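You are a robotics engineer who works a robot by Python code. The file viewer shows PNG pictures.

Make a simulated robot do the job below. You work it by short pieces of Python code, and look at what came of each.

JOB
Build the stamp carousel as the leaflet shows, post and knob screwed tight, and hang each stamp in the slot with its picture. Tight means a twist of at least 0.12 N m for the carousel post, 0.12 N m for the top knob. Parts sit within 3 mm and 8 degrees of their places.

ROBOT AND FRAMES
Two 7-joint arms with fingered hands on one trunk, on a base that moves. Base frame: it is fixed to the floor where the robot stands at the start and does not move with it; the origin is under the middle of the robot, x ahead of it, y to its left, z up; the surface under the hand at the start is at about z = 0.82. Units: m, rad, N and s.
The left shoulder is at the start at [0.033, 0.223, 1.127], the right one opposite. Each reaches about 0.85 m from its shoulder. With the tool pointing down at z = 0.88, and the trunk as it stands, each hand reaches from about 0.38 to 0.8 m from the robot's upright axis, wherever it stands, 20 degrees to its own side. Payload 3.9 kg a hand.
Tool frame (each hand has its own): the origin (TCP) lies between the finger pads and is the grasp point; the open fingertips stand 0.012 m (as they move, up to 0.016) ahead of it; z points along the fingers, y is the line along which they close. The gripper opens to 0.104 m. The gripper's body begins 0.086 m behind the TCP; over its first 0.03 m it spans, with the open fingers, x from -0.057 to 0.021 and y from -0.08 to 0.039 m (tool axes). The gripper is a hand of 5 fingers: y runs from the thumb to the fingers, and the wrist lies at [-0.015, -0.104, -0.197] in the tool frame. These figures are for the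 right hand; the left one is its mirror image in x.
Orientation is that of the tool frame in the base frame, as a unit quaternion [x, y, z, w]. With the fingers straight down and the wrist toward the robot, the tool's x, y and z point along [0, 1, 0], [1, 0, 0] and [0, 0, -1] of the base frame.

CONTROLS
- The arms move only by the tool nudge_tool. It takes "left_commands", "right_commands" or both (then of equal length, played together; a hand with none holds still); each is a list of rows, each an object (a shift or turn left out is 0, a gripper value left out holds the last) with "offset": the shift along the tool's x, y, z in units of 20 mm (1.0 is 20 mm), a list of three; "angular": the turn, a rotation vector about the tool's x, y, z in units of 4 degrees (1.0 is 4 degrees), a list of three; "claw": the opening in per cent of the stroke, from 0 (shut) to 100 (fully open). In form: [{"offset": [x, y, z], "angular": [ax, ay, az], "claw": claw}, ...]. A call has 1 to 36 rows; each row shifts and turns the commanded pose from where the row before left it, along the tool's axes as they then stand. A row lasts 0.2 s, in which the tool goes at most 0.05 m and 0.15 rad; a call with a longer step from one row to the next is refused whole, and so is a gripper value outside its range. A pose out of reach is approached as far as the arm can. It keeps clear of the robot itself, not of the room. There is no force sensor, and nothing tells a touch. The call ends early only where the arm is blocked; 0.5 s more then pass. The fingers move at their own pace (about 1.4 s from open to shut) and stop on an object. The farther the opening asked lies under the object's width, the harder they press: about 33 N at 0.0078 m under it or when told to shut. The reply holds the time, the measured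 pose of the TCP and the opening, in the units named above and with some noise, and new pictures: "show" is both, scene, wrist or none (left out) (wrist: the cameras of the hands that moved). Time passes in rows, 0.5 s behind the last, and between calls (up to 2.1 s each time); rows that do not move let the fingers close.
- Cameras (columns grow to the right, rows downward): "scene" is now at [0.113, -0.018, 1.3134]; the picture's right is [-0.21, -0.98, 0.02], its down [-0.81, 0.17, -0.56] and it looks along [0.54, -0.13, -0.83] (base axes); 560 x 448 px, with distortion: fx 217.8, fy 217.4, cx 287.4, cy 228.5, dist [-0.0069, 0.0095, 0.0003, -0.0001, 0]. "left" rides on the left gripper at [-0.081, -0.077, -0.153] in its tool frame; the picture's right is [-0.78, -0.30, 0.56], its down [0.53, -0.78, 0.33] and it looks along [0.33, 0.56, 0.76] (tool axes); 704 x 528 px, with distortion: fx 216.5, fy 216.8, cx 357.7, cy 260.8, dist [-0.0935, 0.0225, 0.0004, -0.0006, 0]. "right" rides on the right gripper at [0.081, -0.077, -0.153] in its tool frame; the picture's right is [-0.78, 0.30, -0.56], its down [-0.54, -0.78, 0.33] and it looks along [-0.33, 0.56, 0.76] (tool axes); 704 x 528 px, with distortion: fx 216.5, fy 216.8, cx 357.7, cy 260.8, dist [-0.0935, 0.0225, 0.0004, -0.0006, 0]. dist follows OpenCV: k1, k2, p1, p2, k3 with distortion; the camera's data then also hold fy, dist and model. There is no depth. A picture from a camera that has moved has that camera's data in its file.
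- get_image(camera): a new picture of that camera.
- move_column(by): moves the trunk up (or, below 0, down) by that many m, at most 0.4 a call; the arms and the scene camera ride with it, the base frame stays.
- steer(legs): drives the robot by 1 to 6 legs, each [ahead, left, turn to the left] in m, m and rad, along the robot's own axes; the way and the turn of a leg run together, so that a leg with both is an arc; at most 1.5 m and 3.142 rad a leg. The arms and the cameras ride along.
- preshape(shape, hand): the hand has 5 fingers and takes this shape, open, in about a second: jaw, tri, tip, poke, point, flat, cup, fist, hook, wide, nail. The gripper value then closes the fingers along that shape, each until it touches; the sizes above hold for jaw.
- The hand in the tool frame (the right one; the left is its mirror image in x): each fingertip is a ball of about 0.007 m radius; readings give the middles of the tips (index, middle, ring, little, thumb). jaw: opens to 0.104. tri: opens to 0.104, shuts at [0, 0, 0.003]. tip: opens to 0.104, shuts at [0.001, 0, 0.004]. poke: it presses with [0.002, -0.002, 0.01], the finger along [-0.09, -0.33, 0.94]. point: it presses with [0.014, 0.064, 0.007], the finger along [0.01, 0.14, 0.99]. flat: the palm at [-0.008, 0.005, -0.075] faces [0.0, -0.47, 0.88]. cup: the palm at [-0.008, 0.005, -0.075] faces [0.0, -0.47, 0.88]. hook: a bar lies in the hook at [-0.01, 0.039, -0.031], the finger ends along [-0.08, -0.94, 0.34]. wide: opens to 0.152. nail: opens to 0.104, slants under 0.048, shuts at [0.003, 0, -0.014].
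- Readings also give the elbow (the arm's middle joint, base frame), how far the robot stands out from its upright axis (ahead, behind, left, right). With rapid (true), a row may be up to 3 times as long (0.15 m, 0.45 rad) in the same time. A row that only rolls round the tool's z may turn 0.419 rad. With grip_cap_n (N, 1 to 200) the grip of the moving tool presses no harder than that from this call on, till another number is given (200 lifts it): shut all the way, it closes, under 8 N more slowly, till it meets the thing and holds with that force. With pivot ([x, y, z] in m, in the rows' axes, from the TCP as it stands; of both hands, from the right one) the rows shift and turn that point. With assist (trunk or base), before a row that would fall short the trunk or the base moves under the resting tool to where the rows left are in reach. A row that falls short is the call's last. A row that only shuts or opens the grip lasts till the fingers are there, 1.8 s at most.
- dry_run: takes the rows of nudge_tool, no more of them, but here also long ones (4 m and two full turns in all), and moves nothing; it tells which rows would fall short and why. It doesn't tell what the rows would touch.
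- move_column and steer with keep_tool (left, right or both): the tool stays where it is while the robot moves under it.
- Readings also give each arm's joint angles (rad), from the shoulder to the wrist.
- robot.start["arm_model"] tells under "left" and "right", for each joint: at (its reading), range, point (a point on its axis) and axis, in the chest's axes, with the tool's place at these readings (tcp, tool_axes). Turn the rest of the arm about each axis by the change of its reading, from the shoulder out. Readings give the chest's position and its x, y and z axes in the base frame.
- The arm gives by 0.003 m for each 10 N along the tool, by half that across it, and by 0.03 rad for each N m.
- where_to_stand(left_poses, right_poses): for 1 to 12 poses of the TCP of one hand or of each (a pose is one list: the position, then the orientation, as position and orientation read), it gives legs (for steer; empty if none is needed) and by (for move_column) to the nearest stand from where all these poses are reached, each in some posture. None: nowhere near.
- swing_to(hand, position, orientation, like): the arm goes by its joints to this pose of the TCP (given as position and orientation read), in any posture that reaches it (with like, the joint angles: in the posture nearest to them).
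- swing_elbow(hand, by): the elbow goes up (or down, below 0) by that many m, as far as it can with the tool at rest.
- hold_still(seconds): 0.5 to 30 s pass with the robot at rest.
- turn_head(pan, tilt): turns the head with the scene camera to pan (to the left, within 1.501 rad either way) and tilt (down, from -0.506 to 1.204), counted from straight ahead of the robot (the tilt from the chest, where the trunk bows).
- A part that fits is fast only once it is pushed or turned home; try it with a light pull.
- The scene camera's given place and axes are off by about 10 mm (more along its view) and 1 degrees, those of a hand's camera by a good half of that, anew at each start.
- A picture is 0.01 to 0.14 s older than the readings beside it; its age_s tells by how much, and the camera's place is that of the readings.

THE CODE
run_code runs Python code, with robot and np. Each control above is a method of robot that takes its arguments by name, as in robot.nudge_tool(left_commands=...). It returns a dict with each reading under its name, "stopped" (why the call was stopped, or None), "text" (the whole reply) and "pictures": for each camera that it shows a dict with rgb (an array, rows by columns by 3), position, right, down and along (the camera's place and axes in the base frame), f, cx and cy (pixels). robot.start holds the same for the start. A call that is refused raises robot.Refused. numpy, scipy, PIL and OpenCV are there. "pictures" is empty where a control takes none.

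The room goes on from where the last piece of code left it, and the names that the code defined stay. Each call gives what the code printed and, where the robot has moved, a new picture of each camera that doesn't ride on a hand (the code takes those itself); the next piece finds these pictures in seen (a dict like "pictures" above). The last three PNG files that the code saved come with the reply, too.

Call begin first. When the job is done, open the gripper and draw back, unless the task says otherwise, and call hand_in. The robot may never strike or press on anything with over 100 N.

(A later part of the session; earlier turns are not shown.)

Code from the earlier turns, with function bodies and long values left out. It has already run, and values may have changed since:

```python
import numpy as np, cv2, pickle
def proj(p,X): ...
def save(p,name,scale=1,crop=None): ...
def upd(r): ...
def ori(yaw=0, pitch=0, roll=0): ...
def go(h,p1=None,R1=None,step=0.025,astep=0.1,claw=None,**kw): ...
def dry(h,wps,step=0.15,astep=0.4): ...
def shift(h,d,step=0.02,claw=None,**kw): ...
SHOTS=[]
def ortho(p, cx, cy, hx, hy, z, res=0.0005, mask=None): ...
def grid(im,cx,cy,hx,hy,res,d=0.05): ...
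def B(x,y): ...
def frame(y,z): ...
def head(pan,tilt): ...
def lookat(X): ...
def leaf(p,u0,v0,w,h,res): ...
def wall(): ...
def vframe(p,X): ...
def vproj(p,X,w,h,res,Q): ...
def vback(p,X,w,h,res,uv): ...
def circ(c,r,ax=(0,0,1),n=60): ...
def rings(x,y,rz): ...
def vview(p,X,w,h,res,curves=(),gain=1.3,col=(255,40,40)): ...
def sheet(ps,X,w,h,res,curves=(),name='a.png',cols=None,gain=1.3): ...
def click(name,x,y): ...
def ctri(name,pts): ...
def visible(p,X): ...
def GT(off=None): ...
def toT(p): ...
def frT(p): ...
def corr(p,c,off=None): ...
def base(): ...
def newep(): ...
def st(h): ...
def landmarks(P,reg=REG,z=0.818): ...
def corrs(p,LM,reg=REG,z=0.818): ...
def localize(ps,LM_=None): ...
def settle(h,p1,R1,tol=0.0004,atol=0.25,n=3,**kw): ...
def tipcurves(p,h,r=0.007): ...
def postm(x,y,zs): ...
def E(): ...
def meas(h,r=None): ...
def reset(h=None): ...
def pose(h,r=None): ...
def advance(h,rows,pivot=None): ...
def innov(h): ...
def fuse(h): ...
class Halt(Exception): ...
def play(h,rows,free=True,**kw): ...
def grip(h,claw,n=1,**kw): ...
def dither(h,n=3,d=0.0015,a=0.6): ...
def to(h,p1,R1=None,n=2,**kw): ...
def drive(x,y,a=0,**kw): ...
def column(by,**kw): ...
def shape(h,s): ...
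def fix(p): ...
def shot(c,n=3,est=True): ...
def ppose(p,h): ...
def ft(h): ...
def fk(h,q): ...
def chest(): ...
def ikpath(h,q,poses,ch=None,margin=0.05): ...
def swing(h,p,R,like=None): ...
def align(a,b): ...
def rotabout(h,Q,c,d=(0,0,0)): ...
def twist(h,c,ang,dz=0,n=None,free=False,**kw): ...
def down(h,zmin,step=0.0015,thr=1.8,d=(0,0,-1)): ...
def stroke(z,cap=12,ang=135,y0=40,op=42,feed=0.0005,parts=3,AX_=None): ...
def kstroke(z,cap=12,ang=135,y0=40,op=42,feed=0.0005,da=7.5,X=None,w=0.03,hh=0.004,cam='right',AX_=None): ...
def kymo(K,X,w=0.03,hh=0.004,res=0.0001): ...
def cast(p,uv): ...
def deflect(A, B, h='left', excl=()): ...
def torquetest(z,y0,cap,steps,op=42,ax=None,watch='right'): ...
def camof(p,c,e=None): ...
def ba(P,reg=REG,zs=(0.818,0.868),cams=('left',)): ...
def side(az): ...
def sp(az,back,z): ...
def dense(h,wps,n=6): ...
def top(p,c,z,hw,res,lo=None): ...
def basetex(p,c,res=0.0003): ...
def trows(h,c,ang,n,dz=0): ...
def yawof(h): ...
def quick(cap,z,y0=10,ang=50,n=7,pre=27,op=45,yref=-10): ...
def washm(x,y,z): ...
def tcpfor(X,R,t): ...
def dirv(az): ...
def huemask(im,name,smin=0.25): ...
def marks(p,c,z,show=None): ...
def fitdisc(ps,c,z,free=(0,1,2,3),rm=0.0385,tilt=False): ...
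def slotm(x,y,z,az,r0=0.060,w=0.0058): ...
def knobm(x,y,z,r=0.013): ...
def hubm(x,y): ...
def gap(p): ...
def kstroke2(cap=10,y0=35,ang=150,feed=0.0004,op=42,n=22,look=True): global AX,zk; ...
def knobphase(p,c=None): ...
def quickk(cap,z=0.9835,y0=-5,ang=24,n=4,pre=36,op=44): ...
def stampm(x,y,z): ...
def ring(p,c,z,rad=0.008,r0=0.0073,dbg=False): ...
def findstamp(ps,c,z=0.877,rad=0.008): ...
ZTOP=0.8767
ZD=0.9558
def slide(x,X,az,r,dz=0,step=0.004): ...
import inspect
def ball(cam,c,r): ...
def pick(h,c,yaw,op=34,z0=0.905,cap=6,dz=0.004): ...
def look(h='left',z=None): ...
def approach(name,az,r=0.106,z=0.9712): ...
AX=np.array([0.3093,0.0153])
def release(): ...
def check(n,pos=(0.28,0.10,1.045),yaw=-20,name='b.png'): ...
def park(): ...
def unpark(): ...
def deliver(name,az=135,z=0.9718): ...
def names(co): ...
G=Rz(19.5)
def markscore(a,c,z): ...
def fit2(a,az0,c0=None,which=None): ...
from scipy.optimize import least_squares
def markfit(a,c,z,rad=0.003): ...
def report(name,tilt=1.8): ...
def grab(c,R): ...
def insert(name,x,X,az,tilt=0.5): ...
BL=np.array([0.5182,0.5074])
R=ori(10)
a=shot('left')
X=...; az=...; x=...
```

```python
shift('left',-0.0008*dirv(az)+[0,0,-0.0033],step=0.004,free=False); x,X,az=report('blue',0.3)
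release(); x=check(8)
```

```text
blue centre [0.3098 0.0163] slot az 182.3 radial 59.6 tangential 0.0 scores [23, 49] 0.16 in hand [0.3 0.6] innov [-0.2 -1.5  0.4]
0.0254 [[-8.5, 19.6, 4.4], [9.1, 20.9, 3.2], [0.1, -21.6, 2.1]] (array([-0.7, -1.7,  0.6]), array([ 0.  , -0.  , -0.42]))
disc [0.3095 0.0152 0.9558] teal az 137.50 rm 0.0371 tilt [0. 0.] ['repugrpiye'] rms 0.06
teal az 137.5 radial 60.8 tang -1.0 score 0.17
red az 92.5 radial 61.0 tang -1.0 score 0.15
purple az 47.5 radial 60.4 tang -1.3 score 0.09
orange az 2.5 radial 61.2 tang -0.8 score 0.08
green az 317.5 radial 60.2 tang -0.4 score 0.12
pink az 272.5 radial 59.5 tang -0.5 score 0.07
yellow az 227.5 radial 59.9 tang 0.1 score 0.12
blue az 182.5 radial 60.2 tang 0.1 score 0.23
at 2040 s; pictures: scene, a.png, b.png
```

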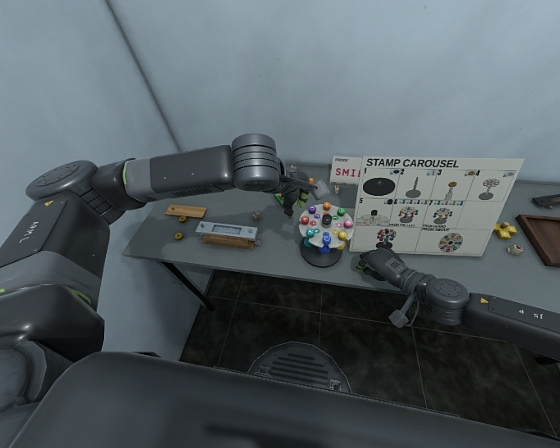

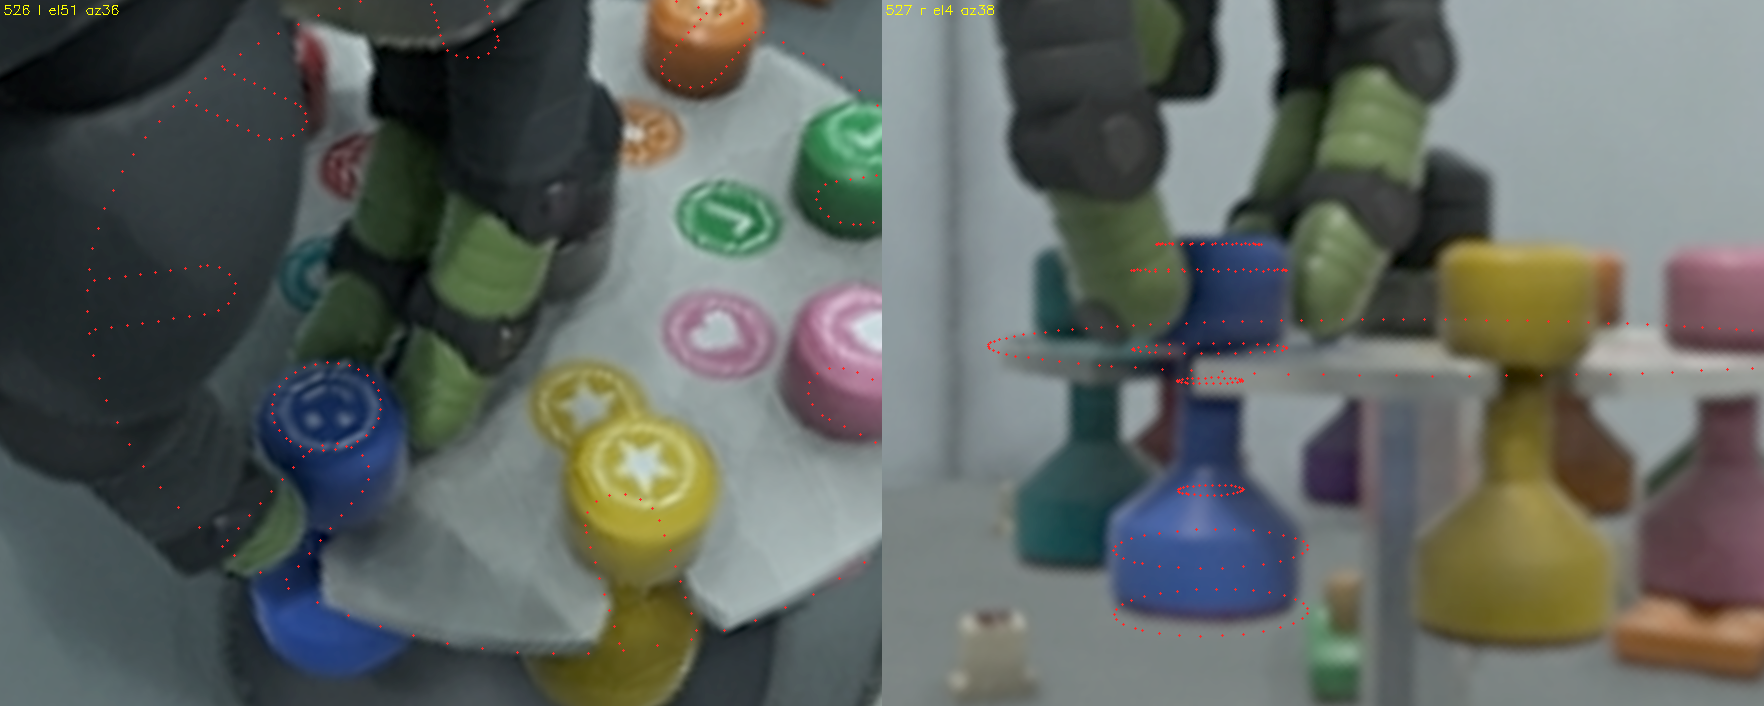

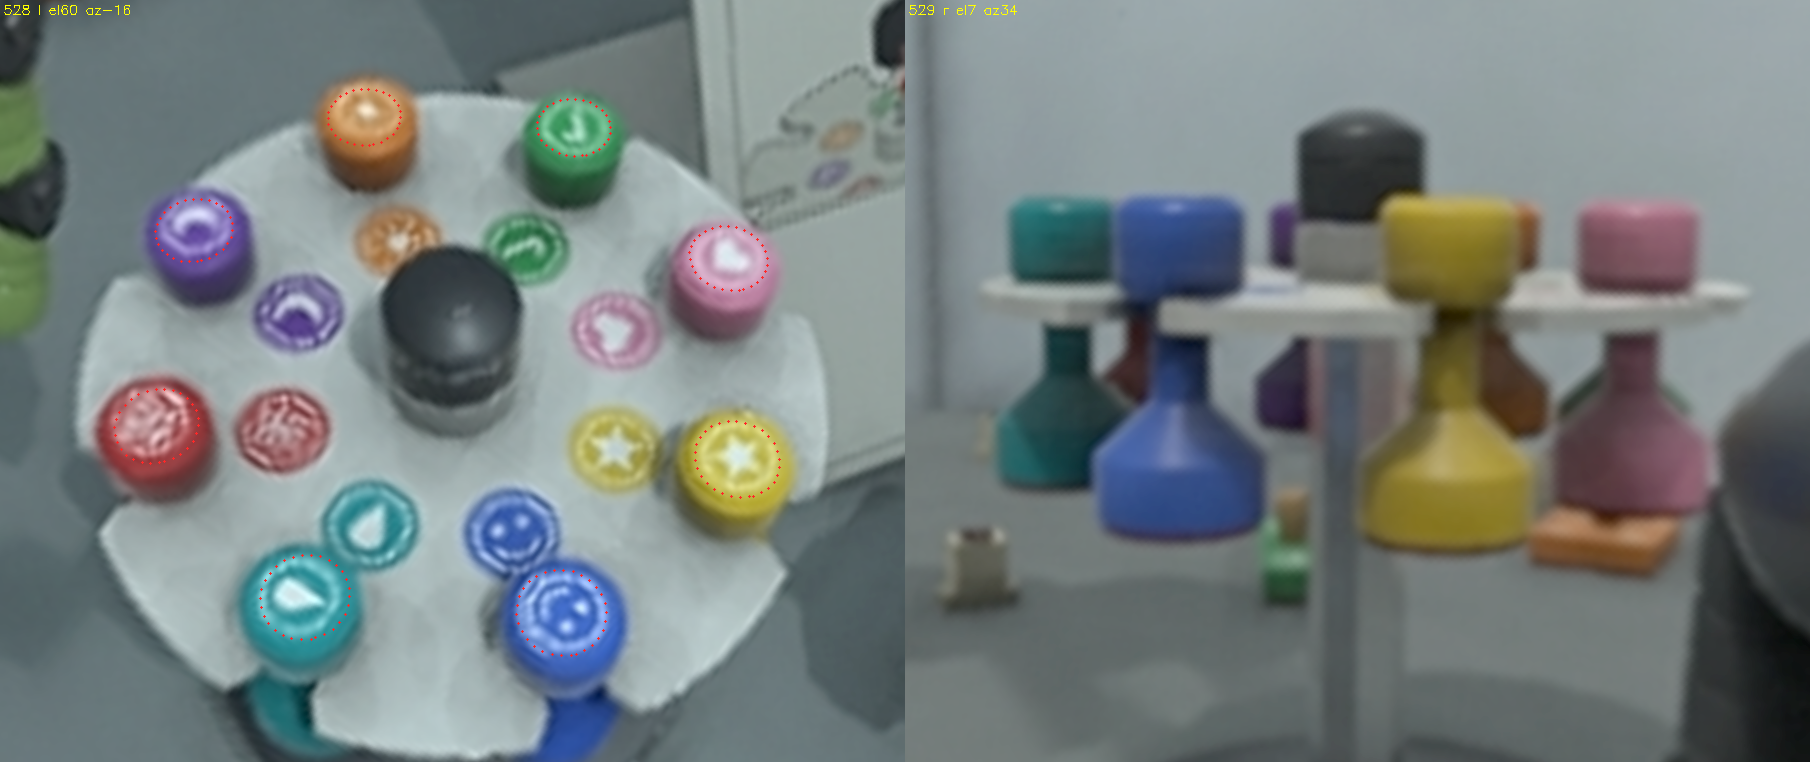

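```python
views=[]
for pos,yaw in [((0.30,0.13,1.04),-10),((0.36,0.12,1.04),-30),((0.33,0.10,1.05),15),((0.27,0.07,1.05),-30),((0.38,0.13,1.04),0)]:
    to('left',pos,ori(yaw),n=1,step=0.02); views.append(shot('left'))
sheet(views,np.r_[AX,0.96],0.17,0.15,0.0003,name='a.png',cols=3,gain=1.2)
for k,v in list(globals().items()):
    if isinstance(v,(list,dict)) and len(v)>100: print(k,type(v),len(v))
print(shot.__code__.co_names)
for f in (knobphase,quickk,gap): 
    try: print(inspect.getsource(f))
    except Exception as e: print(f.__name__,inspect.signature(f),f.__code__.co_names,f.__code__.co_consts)
```

```text
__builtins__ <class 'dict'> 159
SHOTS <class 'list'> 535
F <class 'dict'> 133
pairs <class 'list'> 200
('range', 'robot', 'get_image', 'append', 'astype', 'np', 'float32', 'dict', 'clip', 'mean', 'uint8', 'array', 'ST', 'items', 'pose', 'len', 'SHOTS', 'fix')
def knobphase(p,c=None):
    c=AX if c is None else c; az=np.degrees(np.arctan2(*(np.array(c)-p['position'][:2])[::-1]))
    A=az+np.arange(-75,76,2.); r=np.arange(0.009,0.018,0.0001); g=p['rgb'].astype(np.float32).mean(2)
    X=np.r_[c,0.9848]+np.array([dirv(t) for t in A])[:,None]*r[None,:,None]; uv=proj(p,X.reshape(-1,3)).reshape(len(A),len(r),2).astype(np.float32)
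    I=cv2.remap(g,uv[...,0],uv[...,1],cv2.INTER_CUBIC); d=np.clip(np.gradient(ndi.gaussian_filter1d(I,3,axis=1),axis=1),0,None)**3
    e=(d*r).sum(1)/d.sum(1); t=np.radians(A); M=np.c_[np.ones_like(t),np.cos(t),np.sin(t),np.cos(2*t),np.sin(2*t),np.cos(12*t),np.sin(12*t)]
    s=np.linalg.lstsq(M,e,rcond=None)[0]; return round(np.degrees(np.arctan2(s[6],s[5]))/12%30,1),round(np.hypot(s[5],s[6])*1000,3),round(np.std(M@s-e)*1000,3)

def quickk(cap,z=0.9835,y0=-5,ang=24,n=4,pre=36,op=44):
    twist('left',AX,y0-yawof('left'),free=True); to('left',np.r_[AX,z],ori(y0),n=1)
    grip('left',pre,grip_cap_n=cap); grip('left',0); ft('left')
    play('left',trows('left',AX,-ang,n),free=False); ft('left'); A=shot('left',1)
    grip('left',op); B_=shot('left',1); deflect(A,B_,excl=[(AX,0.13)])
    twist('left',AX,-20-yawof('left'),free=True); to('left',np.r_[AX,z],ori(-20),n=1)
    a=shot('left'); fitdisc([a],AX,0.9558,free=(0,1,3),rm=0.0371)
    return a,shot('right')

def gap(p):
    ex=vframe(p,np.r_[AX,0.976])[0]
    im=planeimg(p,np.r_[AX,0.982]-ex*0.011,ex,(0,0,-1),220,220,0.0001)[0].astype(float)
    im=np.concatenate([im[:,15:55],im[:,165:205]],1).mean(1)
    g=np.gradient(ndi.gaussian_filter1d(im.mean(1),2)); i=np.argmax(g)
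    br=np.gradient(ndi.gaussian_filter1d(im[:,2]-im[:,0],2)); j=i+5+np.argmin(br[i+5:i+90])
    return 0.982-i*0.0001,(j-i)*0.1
at 2059 s; pictures: scene, a.png
```

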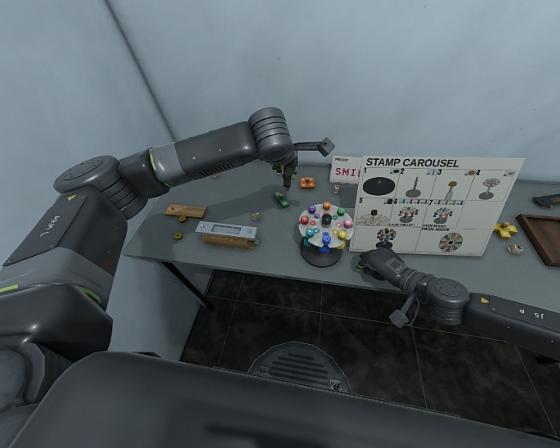

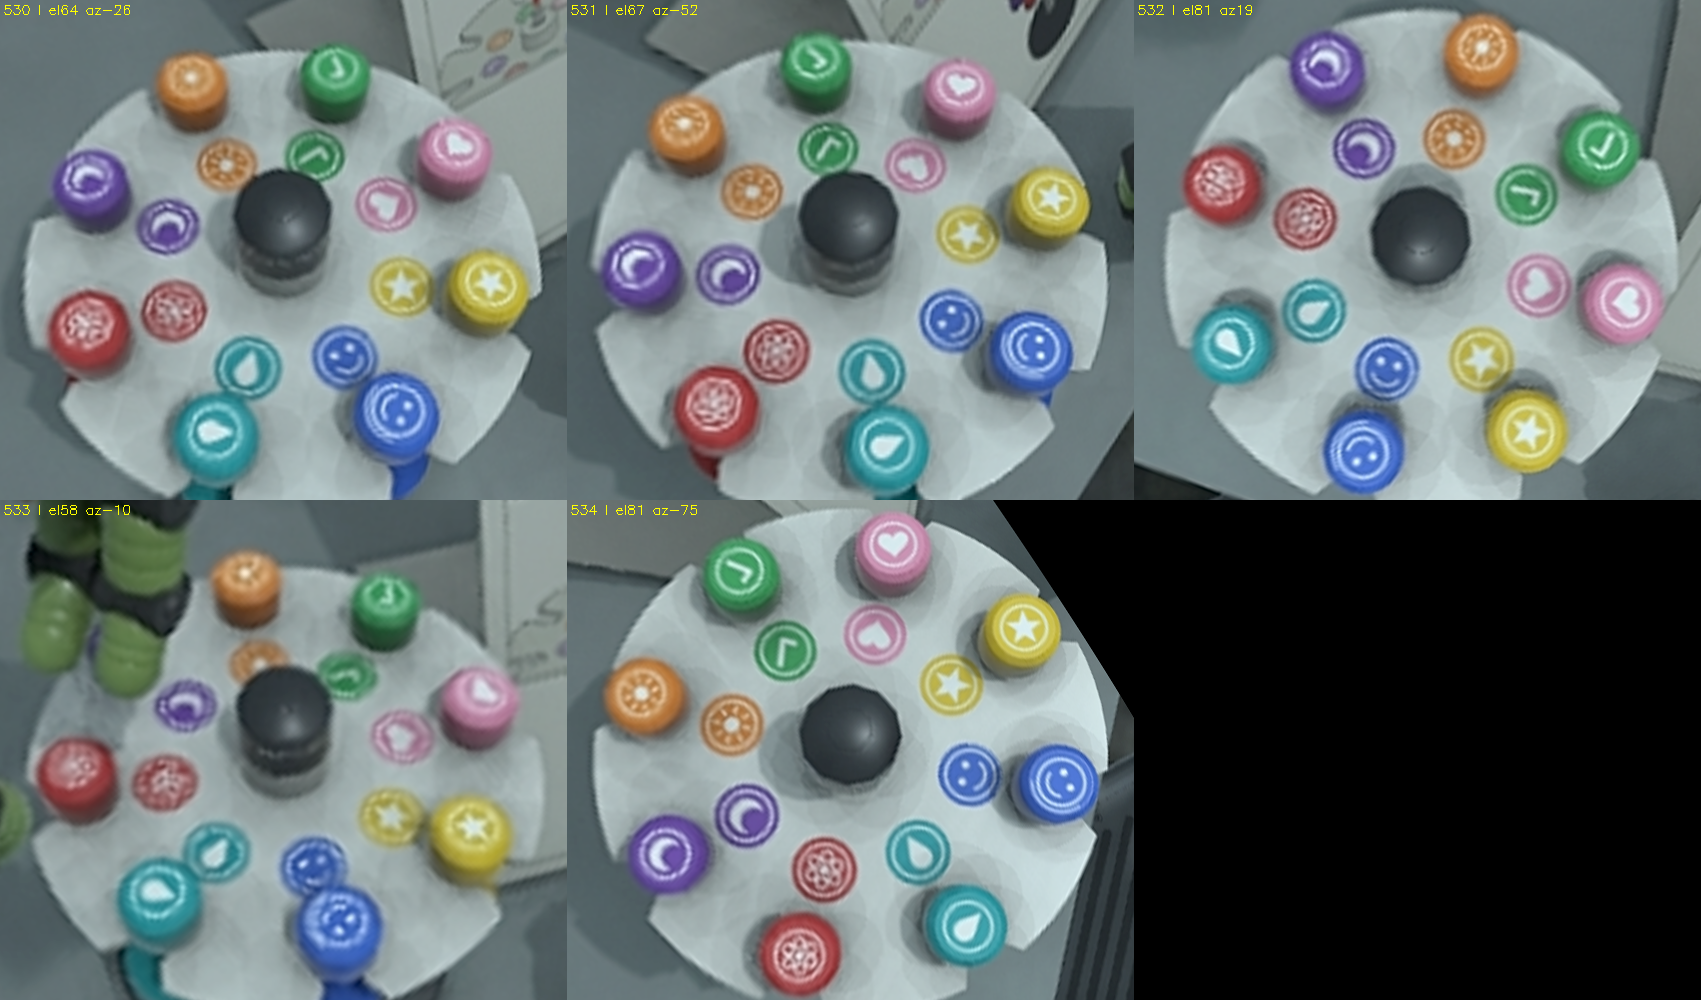

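```python
def allfit(a,az0=137.5):
    obs=[markfit(a,AX+0.0371*dirv(az0-45*k)[:2],ZD) for k in range(8)]
    ks=[k for k in range(8) if obs[k][1]>30]
    f=lambda u: np.concatenate([(u[:2]+u[3]*dirv(u[2]-45*k)[:2]-obs[k][0]*1000) for k in ks])
    r=least_squares(f,np.r_[AX*1000,az0,37.1],loss='soft_l1',f_scale=0.3); return r.x,len(ks),np.std(r.fun)
res={}
for zt in (0.9715,0.9725,0.9735):
    T_=[]
    for a in [views[i] for i in (0,1,2,4)]:
        u,n,e=allfit(a); row=[]
        for k in range(8):
            az=u[2]-45*k; X,s=ring(a,np.r_[u[:2]/1000,zt]+0.0603*dirv(az),zt,0.0025); d=X[:2]*1000-u[:2]
            row.append((d@dirv(az)[:2],d@dirv(az+90)[:2]))
        T_.append(row)
        if zt==0.9725: print(a['id'],u.round(2),n,round(e,2))
    T_=np.array(T_); print(zt,'spread',T_.std(0).mean().round(2)); print(' radial',np.median(T_[...,0],0).round(1)); print(' tang',np.median(T_[...,1],0).round(1))
for i in [s['id'] for s in SHOTS[335:] if s['cam']=='left']:
    a=SHOTS[i]; d=np.linalg.norm(a['position']-np.r_[AX,0.985])
    if i in (377,411,430,448,469,494,510,528,530,531,532,534) or (i<362 and d<0.24):
        try:
            xx=fitdisc([a],AX,ZD,free=(0,1,3),rm=0.0371); print('   ',i,round(d,3),knobphase(a,xx[:2]))
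        except Exception as e: print(i,e)
```

```text
0.9715 spread 0.16
 radial [61.  61.  60.6 61.7 60.3 60.1 60.1 60.3]
 tang [-1.2 -1.2 -1.2 -1.  -0.2 -0.1  0.3  0. ]
530 [309.78  15.34 137.69  37.25] 7 0.27
531 [309.93  15.2  137.7   36.98] 7 0.19
532 [309.86  14.3  137.98  37.08] 7 0.1
534 [309.63  14.45 137.77  37.19] 7 0.13
0.9725 spread 0.21
 radial [61.  61.  60.3 61.2 59.9 59.7 59.9 60.4]
 tang [-1.2 -1.  -0.9 -0.8 -0.1 -0.3 -0.  -0.2]
0.9735 spread 0.34
 radial [61.  61.  60.  60.7 59.5 59.1 59.7 60.2]
 tang [-1.2 -0.8 -0.6 -0.5 -0.2 -0.5 -0.3 -0.4]
disc [0.3178 0.0314 0.9558] teal az 135.86 rm 0.0371 tilt [0. 0.] ['orgr'] rms 0.03
    336 0.182 (np.float64(14.7), np.float64(0.294), np.float64(0.746))
disc [0.3097 0.0271 0.9558] teal az 126.40 rm 0.0371 tilt [0. 0.] ['tepiyebl'] rms 0.08
    337 0.189 (np.float64(19.5), np.float64(0.527), np.float64(0.637))
disc [0.3095 0.0272 0.9558] teal az 126.32 rm 0.0371 tilt [0. 0.] ['orgrpiye'] rms 0.08
    339 0.181 (np.float64(20.5), np.float64(0.241), np.float64(0.598))
disc [0.308  0.015  0.9558] teal az 109.65 rm 0.0371 tilt [0. 0.] ['tepugrpiyebl'] rms 0.12
    341 0.228 (np.float64(29.7), np.float64(0.13), np.float64(0.315))
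disc [0.3076 0.015  0.9558] teal az 109.74 rm 0.0371 tilt [0. 0.] ['orgrpiyebl'] rms 0.14
    342 0.221 (np.float64(14.5), np.float64(0.195), np.float64(0.346))
disc [0.3087 0.0153 0.9558] teal az 109.71 rm 0.0371 tilt [0. 0.] ['grpiye'] rms 0.14
    344 0.192 (np.float64(16.9), np.float64(0.515), np.float64(0.712))
disc [0.3092 0.015  0.9558] teal az 109.08 rm 0.0371 tilt [0. 0.] ['grpiyebl'] rms 0.11
    346 0.192 (np.float64(0.1), np.float64(0.057), np.float64(0.547))
disc [0.3091 0.015  0.9558] teal az 109.66 rm 0.0371 tilt [0. 0.] ['grpiyebl'] rms 0.09
    347 0.192 (np.float64(26.0), np.float64(0.278), np.float64(0.648))
disc [0.3086 0.0157 0.9558] teal az 109.94 rm 0.0371 tilt [0. 0.] ['grpiye'] rms 0.03
    348 0.192 (np.float64(17.3), np.float64(0.315), np.float64(0.649))
disc [0.309  0.0157 0.9558] teal az 108.17 rm 0.0371 tilt [0. 0.] ['grpiyebl'] rms 0.09
    350 0.192 (np.float64(24.1), np.float64(0.074), np.float64(0.532))
disc [0.3087 0.0149 0.9558] teal az 108.40 rm 0.0371 tilt [0. 0.] ['grpiyebl'] rms 0.09
    351 0.192 (np.float64(22.5), np.float64(0.26), np.float64(0.49))
disc [0.3095 0.0155 0.9558] teal az 108.52 rm 0.0371 tilt [0. 0.] ['grpiye'] rms 0.06
    352 0.192 (np.float64(16.7), np.float64(0.338), np.float64(0.781))
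disc [0.3089 0.0148 0.9558] teal az 108.22 rm 0.0371 tilt [0. 0.] ['piyebl'] rms 0.13
    361 0.225 (np.float64(nan), np.float64(nan), np.float64(nan))
disc [0.3089 0.0139 0.9558] teal az -179.50 rm 0.0371 tilt [0. 0.] ['repuorpiyebl'] rms 0.14
    377 0.266 (np.float64(16.5), np.float64(0.264), np.float64(0.482))
disc [0.3096 0.0136 0.9558] teal az -133.95 rm 0.0371 tilt [0. 0.] ['tepuorgryebl'] rms 0.23
    411 0.257 (np.float64(23.3), np.float64(0.011), np.float64(0.217))
disc [0.3089 0.0142 0.9558] teal az -90.87 rm 0.0371 tilt [0. 0.] ['tereorgrpibl'] rms 0.18
    430 0.255 (np.float64(5.3), np.float64(0.053), np.float64(0.368))
disc [0.3087 0.0156 0.9558] teal az -44.53 rm 0.0371 tilt [0. 0.] ['terepugrpiye'] rms 0.29
    448 0.257 (np.float64(23.8), np.float64(0.483), np.float64(0.611))
disc [0.3101 0.0144 0.9558] teal az 0.30 rm 0.0371 tilt [0. 0.] ['puorpiyebl'] rms 0.20
    469 0.257 (np.float64(14.2), np.float64(0.237), np.float64(0.409))
disc [0.3099 0.0154 0.9558] teal az 44.36 rm 0.0371 tilt [0. 0.] ['teoryebl'] rms 0.12
    494 0.257 (np.float64(12.2), np.float64(0.174), np.float64(0.319))
disc [0.309  0.0147 0.9558] teal az 91.14 rm 0.0371 tilt [0. 0.] ['tereorgrbl'] rms 0.13
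    510 0.257 (np.float64(11.3), np.float64(0.084), np.float64(0.368))
disc [0.3095 0.0152 0.9558] teal az 137.50 rm 0.0371 tilt [0. 0.] ['repugrpiye'] rms 0.06
    528 0.257 (np.float64(25.8), np.float64(0.1), np.float64(0.537))
disc [0.3094 0.0154 0.9558] teal az 137.63 rm 0.0371 tilt [0. 0.] ['repuorgrpiye'] rms 0.06
    530 0.24 (np.float64(14.6), np.float64(0.328), np.float64(0.452))
disc [0.31   0.0153 0.9558] teal az 137.57 rm 0.0371 tilt [0. 0.] ['puorgrpiyebl'] rms 0.07
    531 0.232 (np.float64(11.9), np.float64(0.225), np.float64(0.193))
disc [0.3098 0.0143 0.9558] teal az 137.88 rm 0.0371 tilt [0. 0.] ['terepuorgrpiyebl'] rms 0.06
    532 0.225 (np.float64(10.7), np.float64(0.197), np.float64(0.114))
disc [0.3096 0.0144 0.9558] teal az 137.72 rm 0.0371 tilt [0. 0.] ['terepuorgrpiyebl'] rms 0.10
    534 0.215 (np.float64(10.4), np.float64(0.185), np.float64(0.057))
at 2059 s; pictures: none, as the robot has not moved
```

```python
go('left',(0.22,0.22,1.10),ori(-35),step=0.02); park()
go('left',(0.14,0.27,1.12),ori(-40),step=0.02)
lookat((0.45,0.2,0.82)); s=shot('scene')
old=[q for q in SHOTS[:40] if q['cam']=='scene']; print([q['id'] for q in old])
im0=ortho(old[0],0.47,0.0,0.30,0.72,0.825,res=0.001); im1=ortho(s,0.47,0.0,0.30,0.72,0.825,res=0.001)
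im0=im0[0] if isinstance(im0,tuple) else im0; im1=im1[0] if isinstance(im1,tuple) else im1
save(np.vstack([grid(im0,0.47,0.0,0.30,0.72,0.001,0.1),grid(im1,0.47,0.0,0.30,0.72,0.001,0.1)]),'a.png')
save(cv2.resize(old[0]['rgb'],None,fx=2,fy=2,interpolation=cv2.INTER_CUBIC),'b.png')
```

```text
large innovation left (array([-4.7,  1. , -0. ]), array([ 0.13, -0.19, -0.  ]))
[11, 12, 13, 14, 22, 23, 24, 25]
at 2069 s; pictures: scene, a.png, b.png
```

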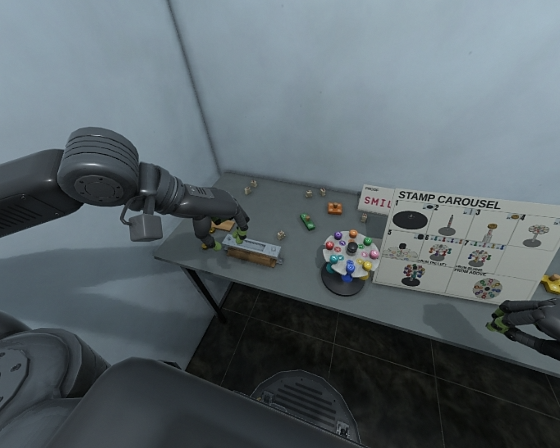

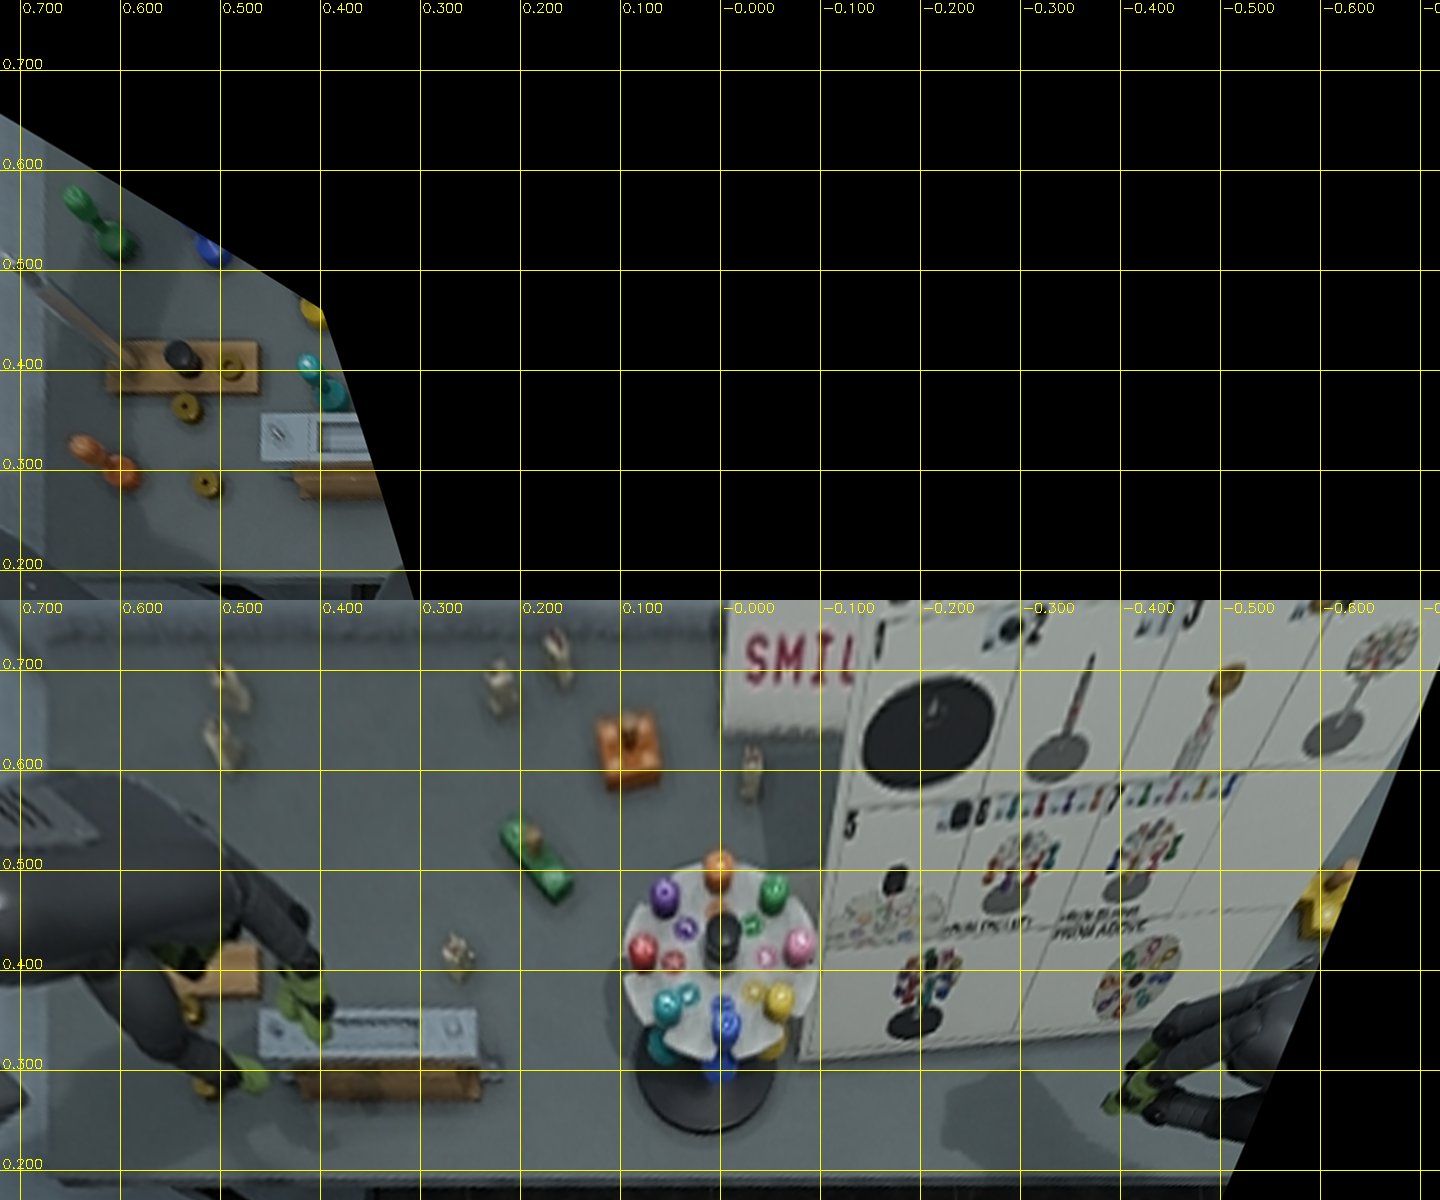

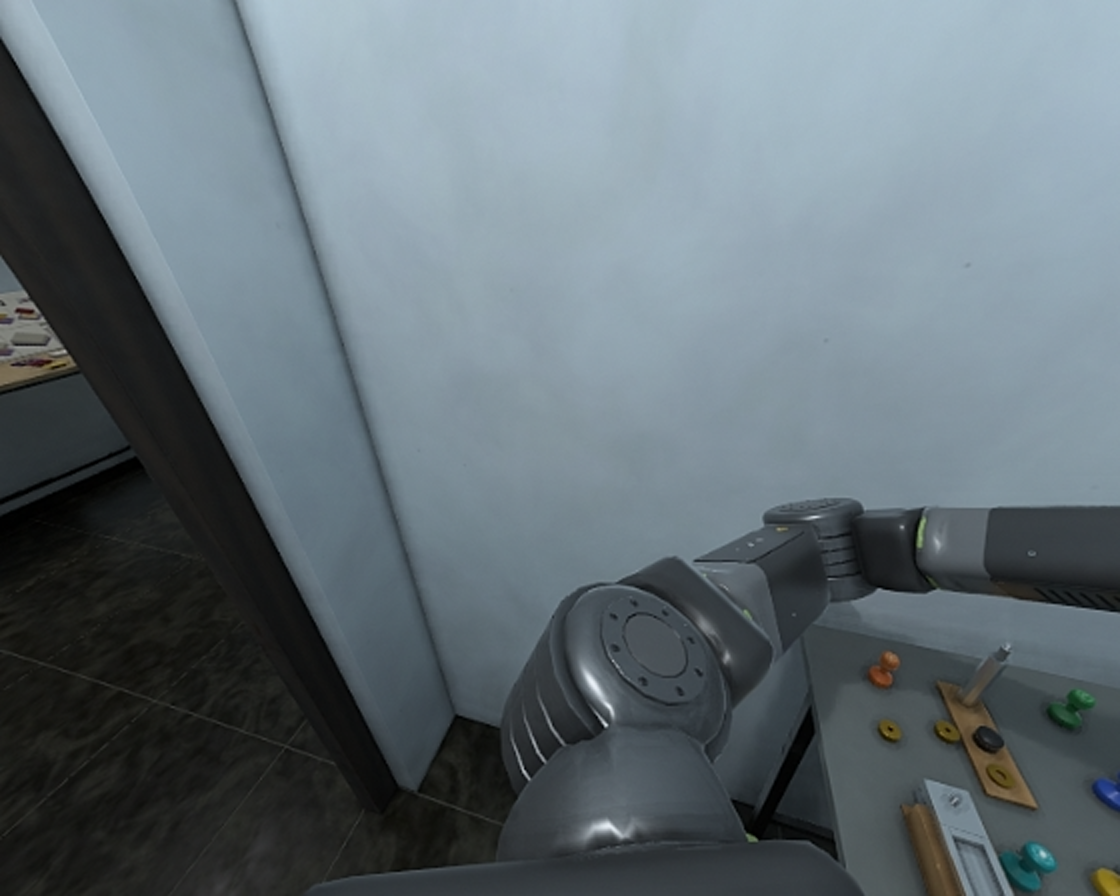

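```python
p0=dict(robot.start['pictures']['scene'])
for k in ('position','right','down','along'): p0[k]=G@np.array(p0[k])
def myortho(p,z,x0=0.17,x1=0.77,y0=-0.5,y1=0.72,res=0.001):
    xs=np.arange(x1,x0,-res); ys=np.arange(y1,y0,-res); XX,YY=np.meshgrid(xs,ys,indexing='ij')
    P=np.stack([XX,YY,np.full_like(XX,z)],-1).reshape(-1,3); uv=proj(p,P).reshape(len(xs),len(ys),2).astype(np.float32)
    im=cv2.remap(np.ascontiguousarray(p['rgb']),uv[...,0],uv[...,1],cv2.INTER_CUBIC).copy()
    for xv in np.arange(0.2,0.75,0.1): cv2.line(im,(0,int((x1-xv)/res)),(im.shape[1],int((x1-xv)/res)),(255,255,0),1); cv2.putText(im,'%.1f'%xv,(2,int((x1-xv)/res)-3),0,0.45,(255,255,0))
    for yv in np.arange(-0.4,0.71,0.1): cv2.line(im,(int((y1-yv)/res),0),(int((y1-yv)/res),im.shape[0]),(255,255,0),1); cv2.putText(im,'%.1f'%yv,(int((y1-yv)/res)+2,12),0,0.45,(255,255,0))
    return im
save(np.vstack([myortho(p0,0.825),myortho(s,0.825)]),'a.png')
save(cv2.resize(p0['rgb'],None,fx=2,fy=2,interpolation=cv2.INTER_CUBIC),'b.png')
```

```text
at 2069 s; pictures: a.png, b.png
```

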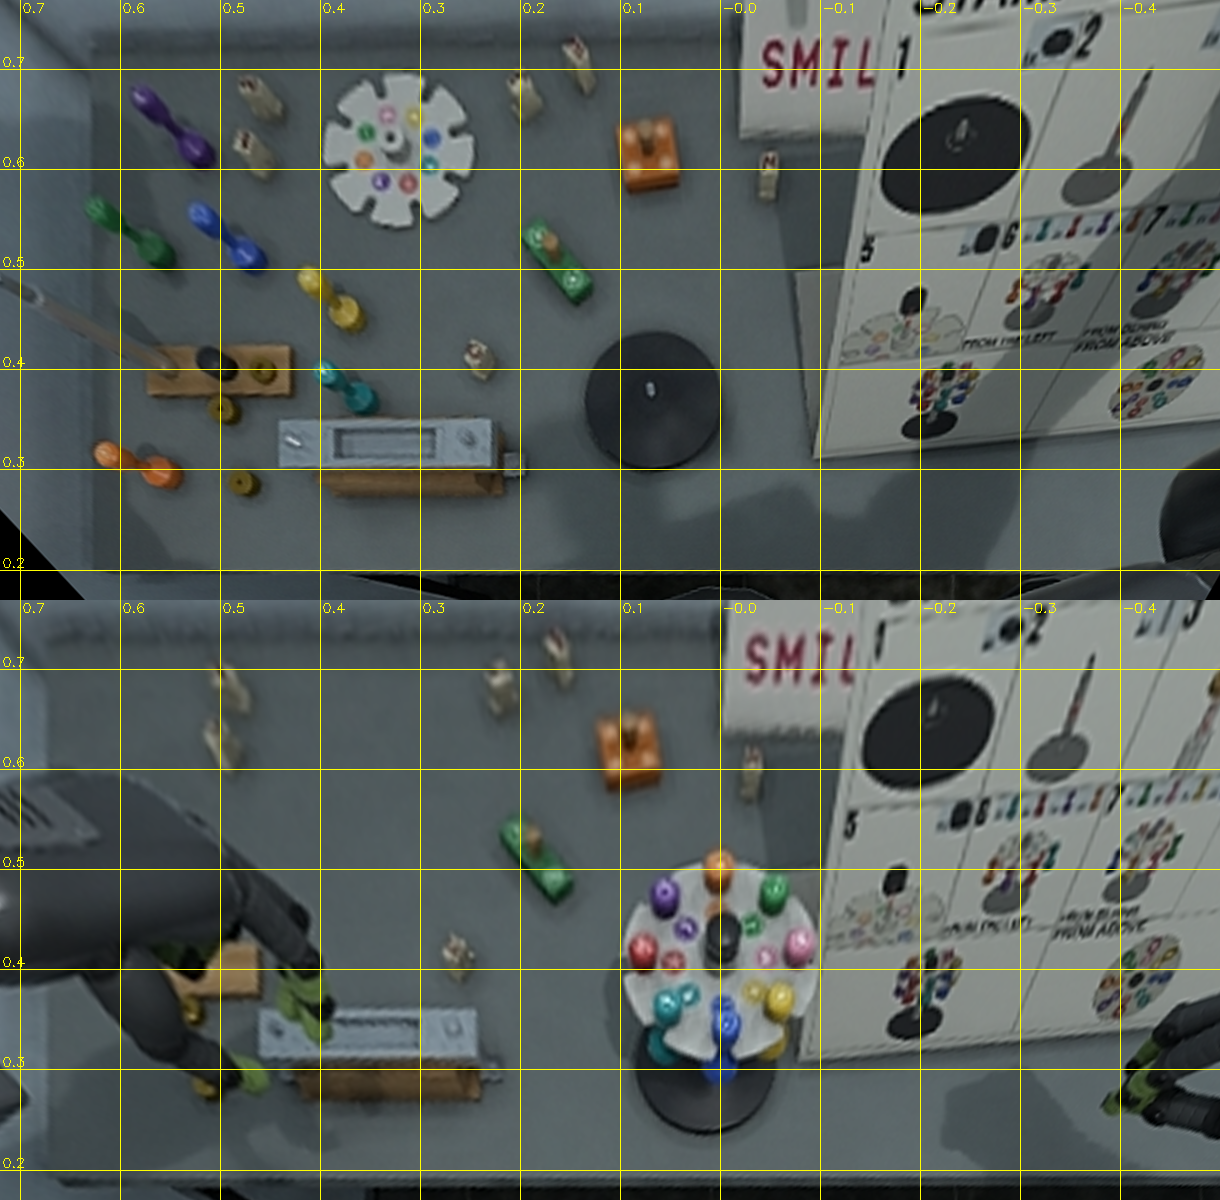

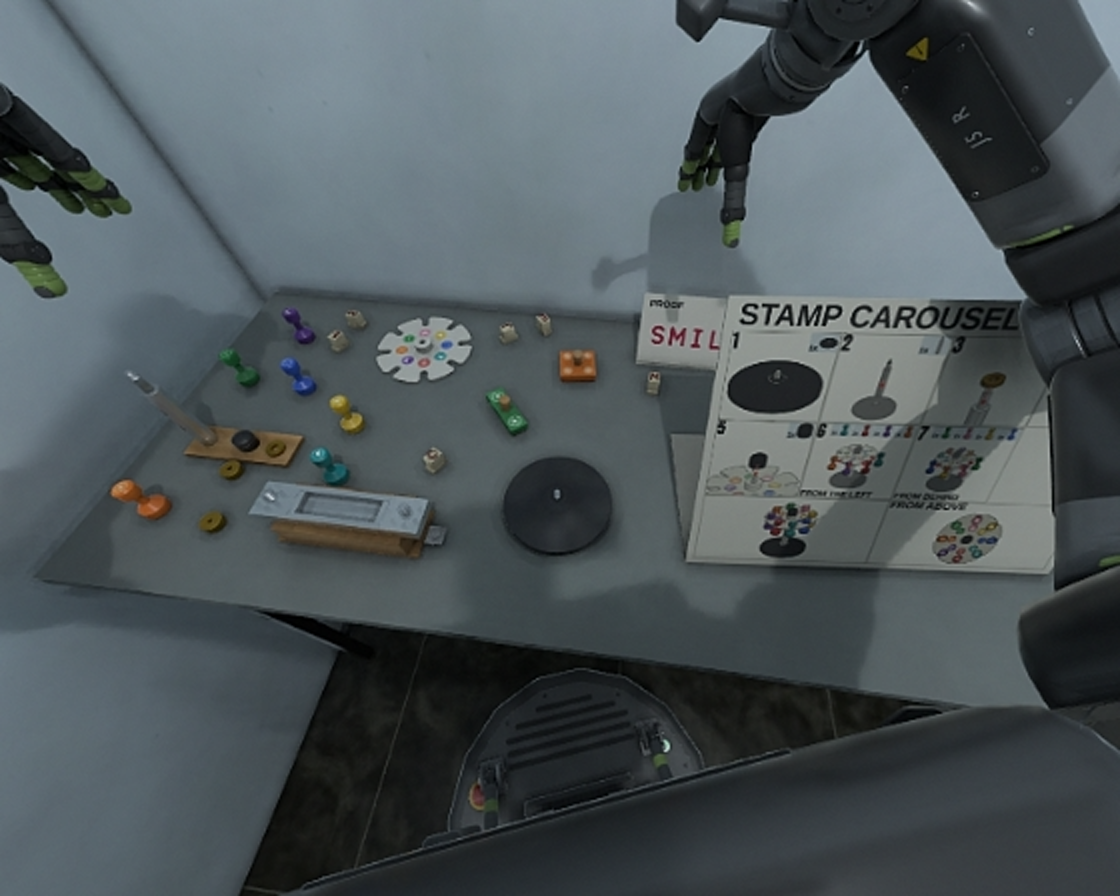

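```python
grip('left',100); grip('right',100)
upd(robot.hold_still(seconds=10))
lookat((0.33,0.02,0.9)); s=shot('scene'); l=shot('left'); r=shot('right')
st('left'); st('right'); print(wall())
sheet([s,l,r],np.r_[AX,0.91],0.24,0.24,0.0004,name='a.png',gain=1.3)
u,n,e=allfit(l); print(u.round(1),n,round(e,2))
lookat((0.5,-0.8,0.82)); s2=shot('scene'); save(cv2.resize(s2['rgb'],None,fx=2,fy=2,interpolation=cv2.INTER_CUBIC),'b.png')
lookat((0.40,0.05,0.85))
```

```text
left p [0.14 0.27 1.12] y [ 0.766  -0.6428  0.    ] z [-0.  0. -1.] w 0.1029 
  q [1.379, 1.548, -1.058, 2.501, 1.641, -1.143, 0.304] elbow [-0.1085  0.5843  1.2544]
right p [ 0.1496 -0.2402  1.0506] y [0.6409 0.6409 0.4226] z [ 0.2988  0.2988 -0.9063] w 0.0969 
  q [0.202, 2.065, -0.834, 2.403, 0.916, 0.305, 0.461] elbow [-0.1568 -0.4883  1.3921]
0.65
[310.2  14.7 137.6  36.9] 2 0.0
at 2097 s; pictures: scene, a.png, b.png
```

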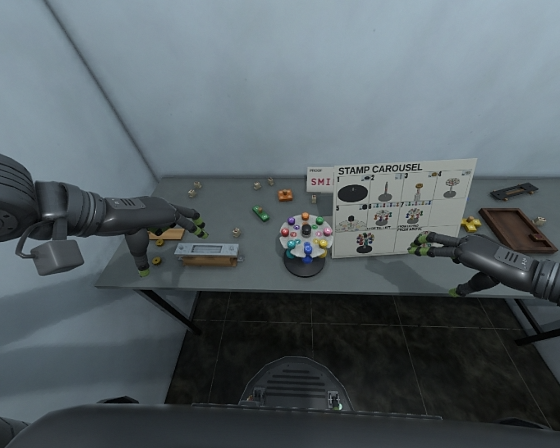

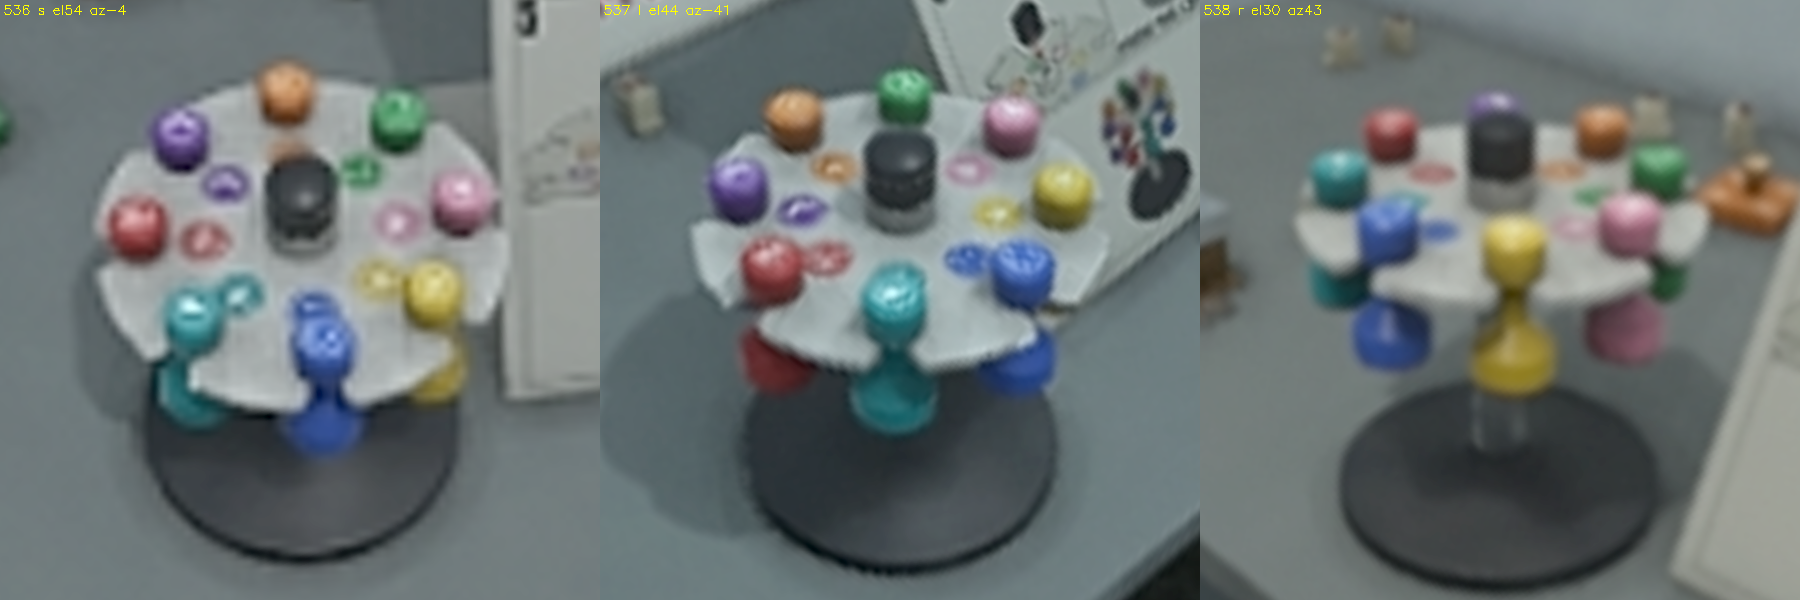

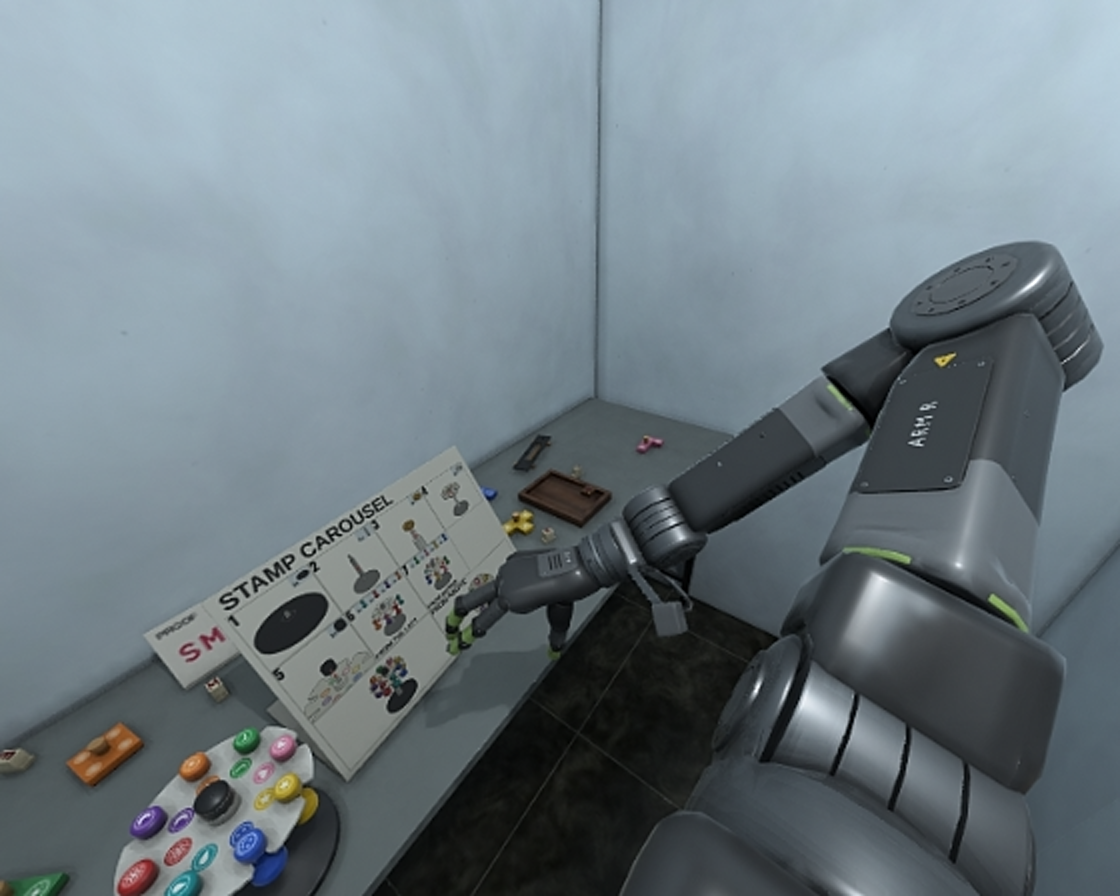

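Request:
hand_in()

```text
Handed in.
```

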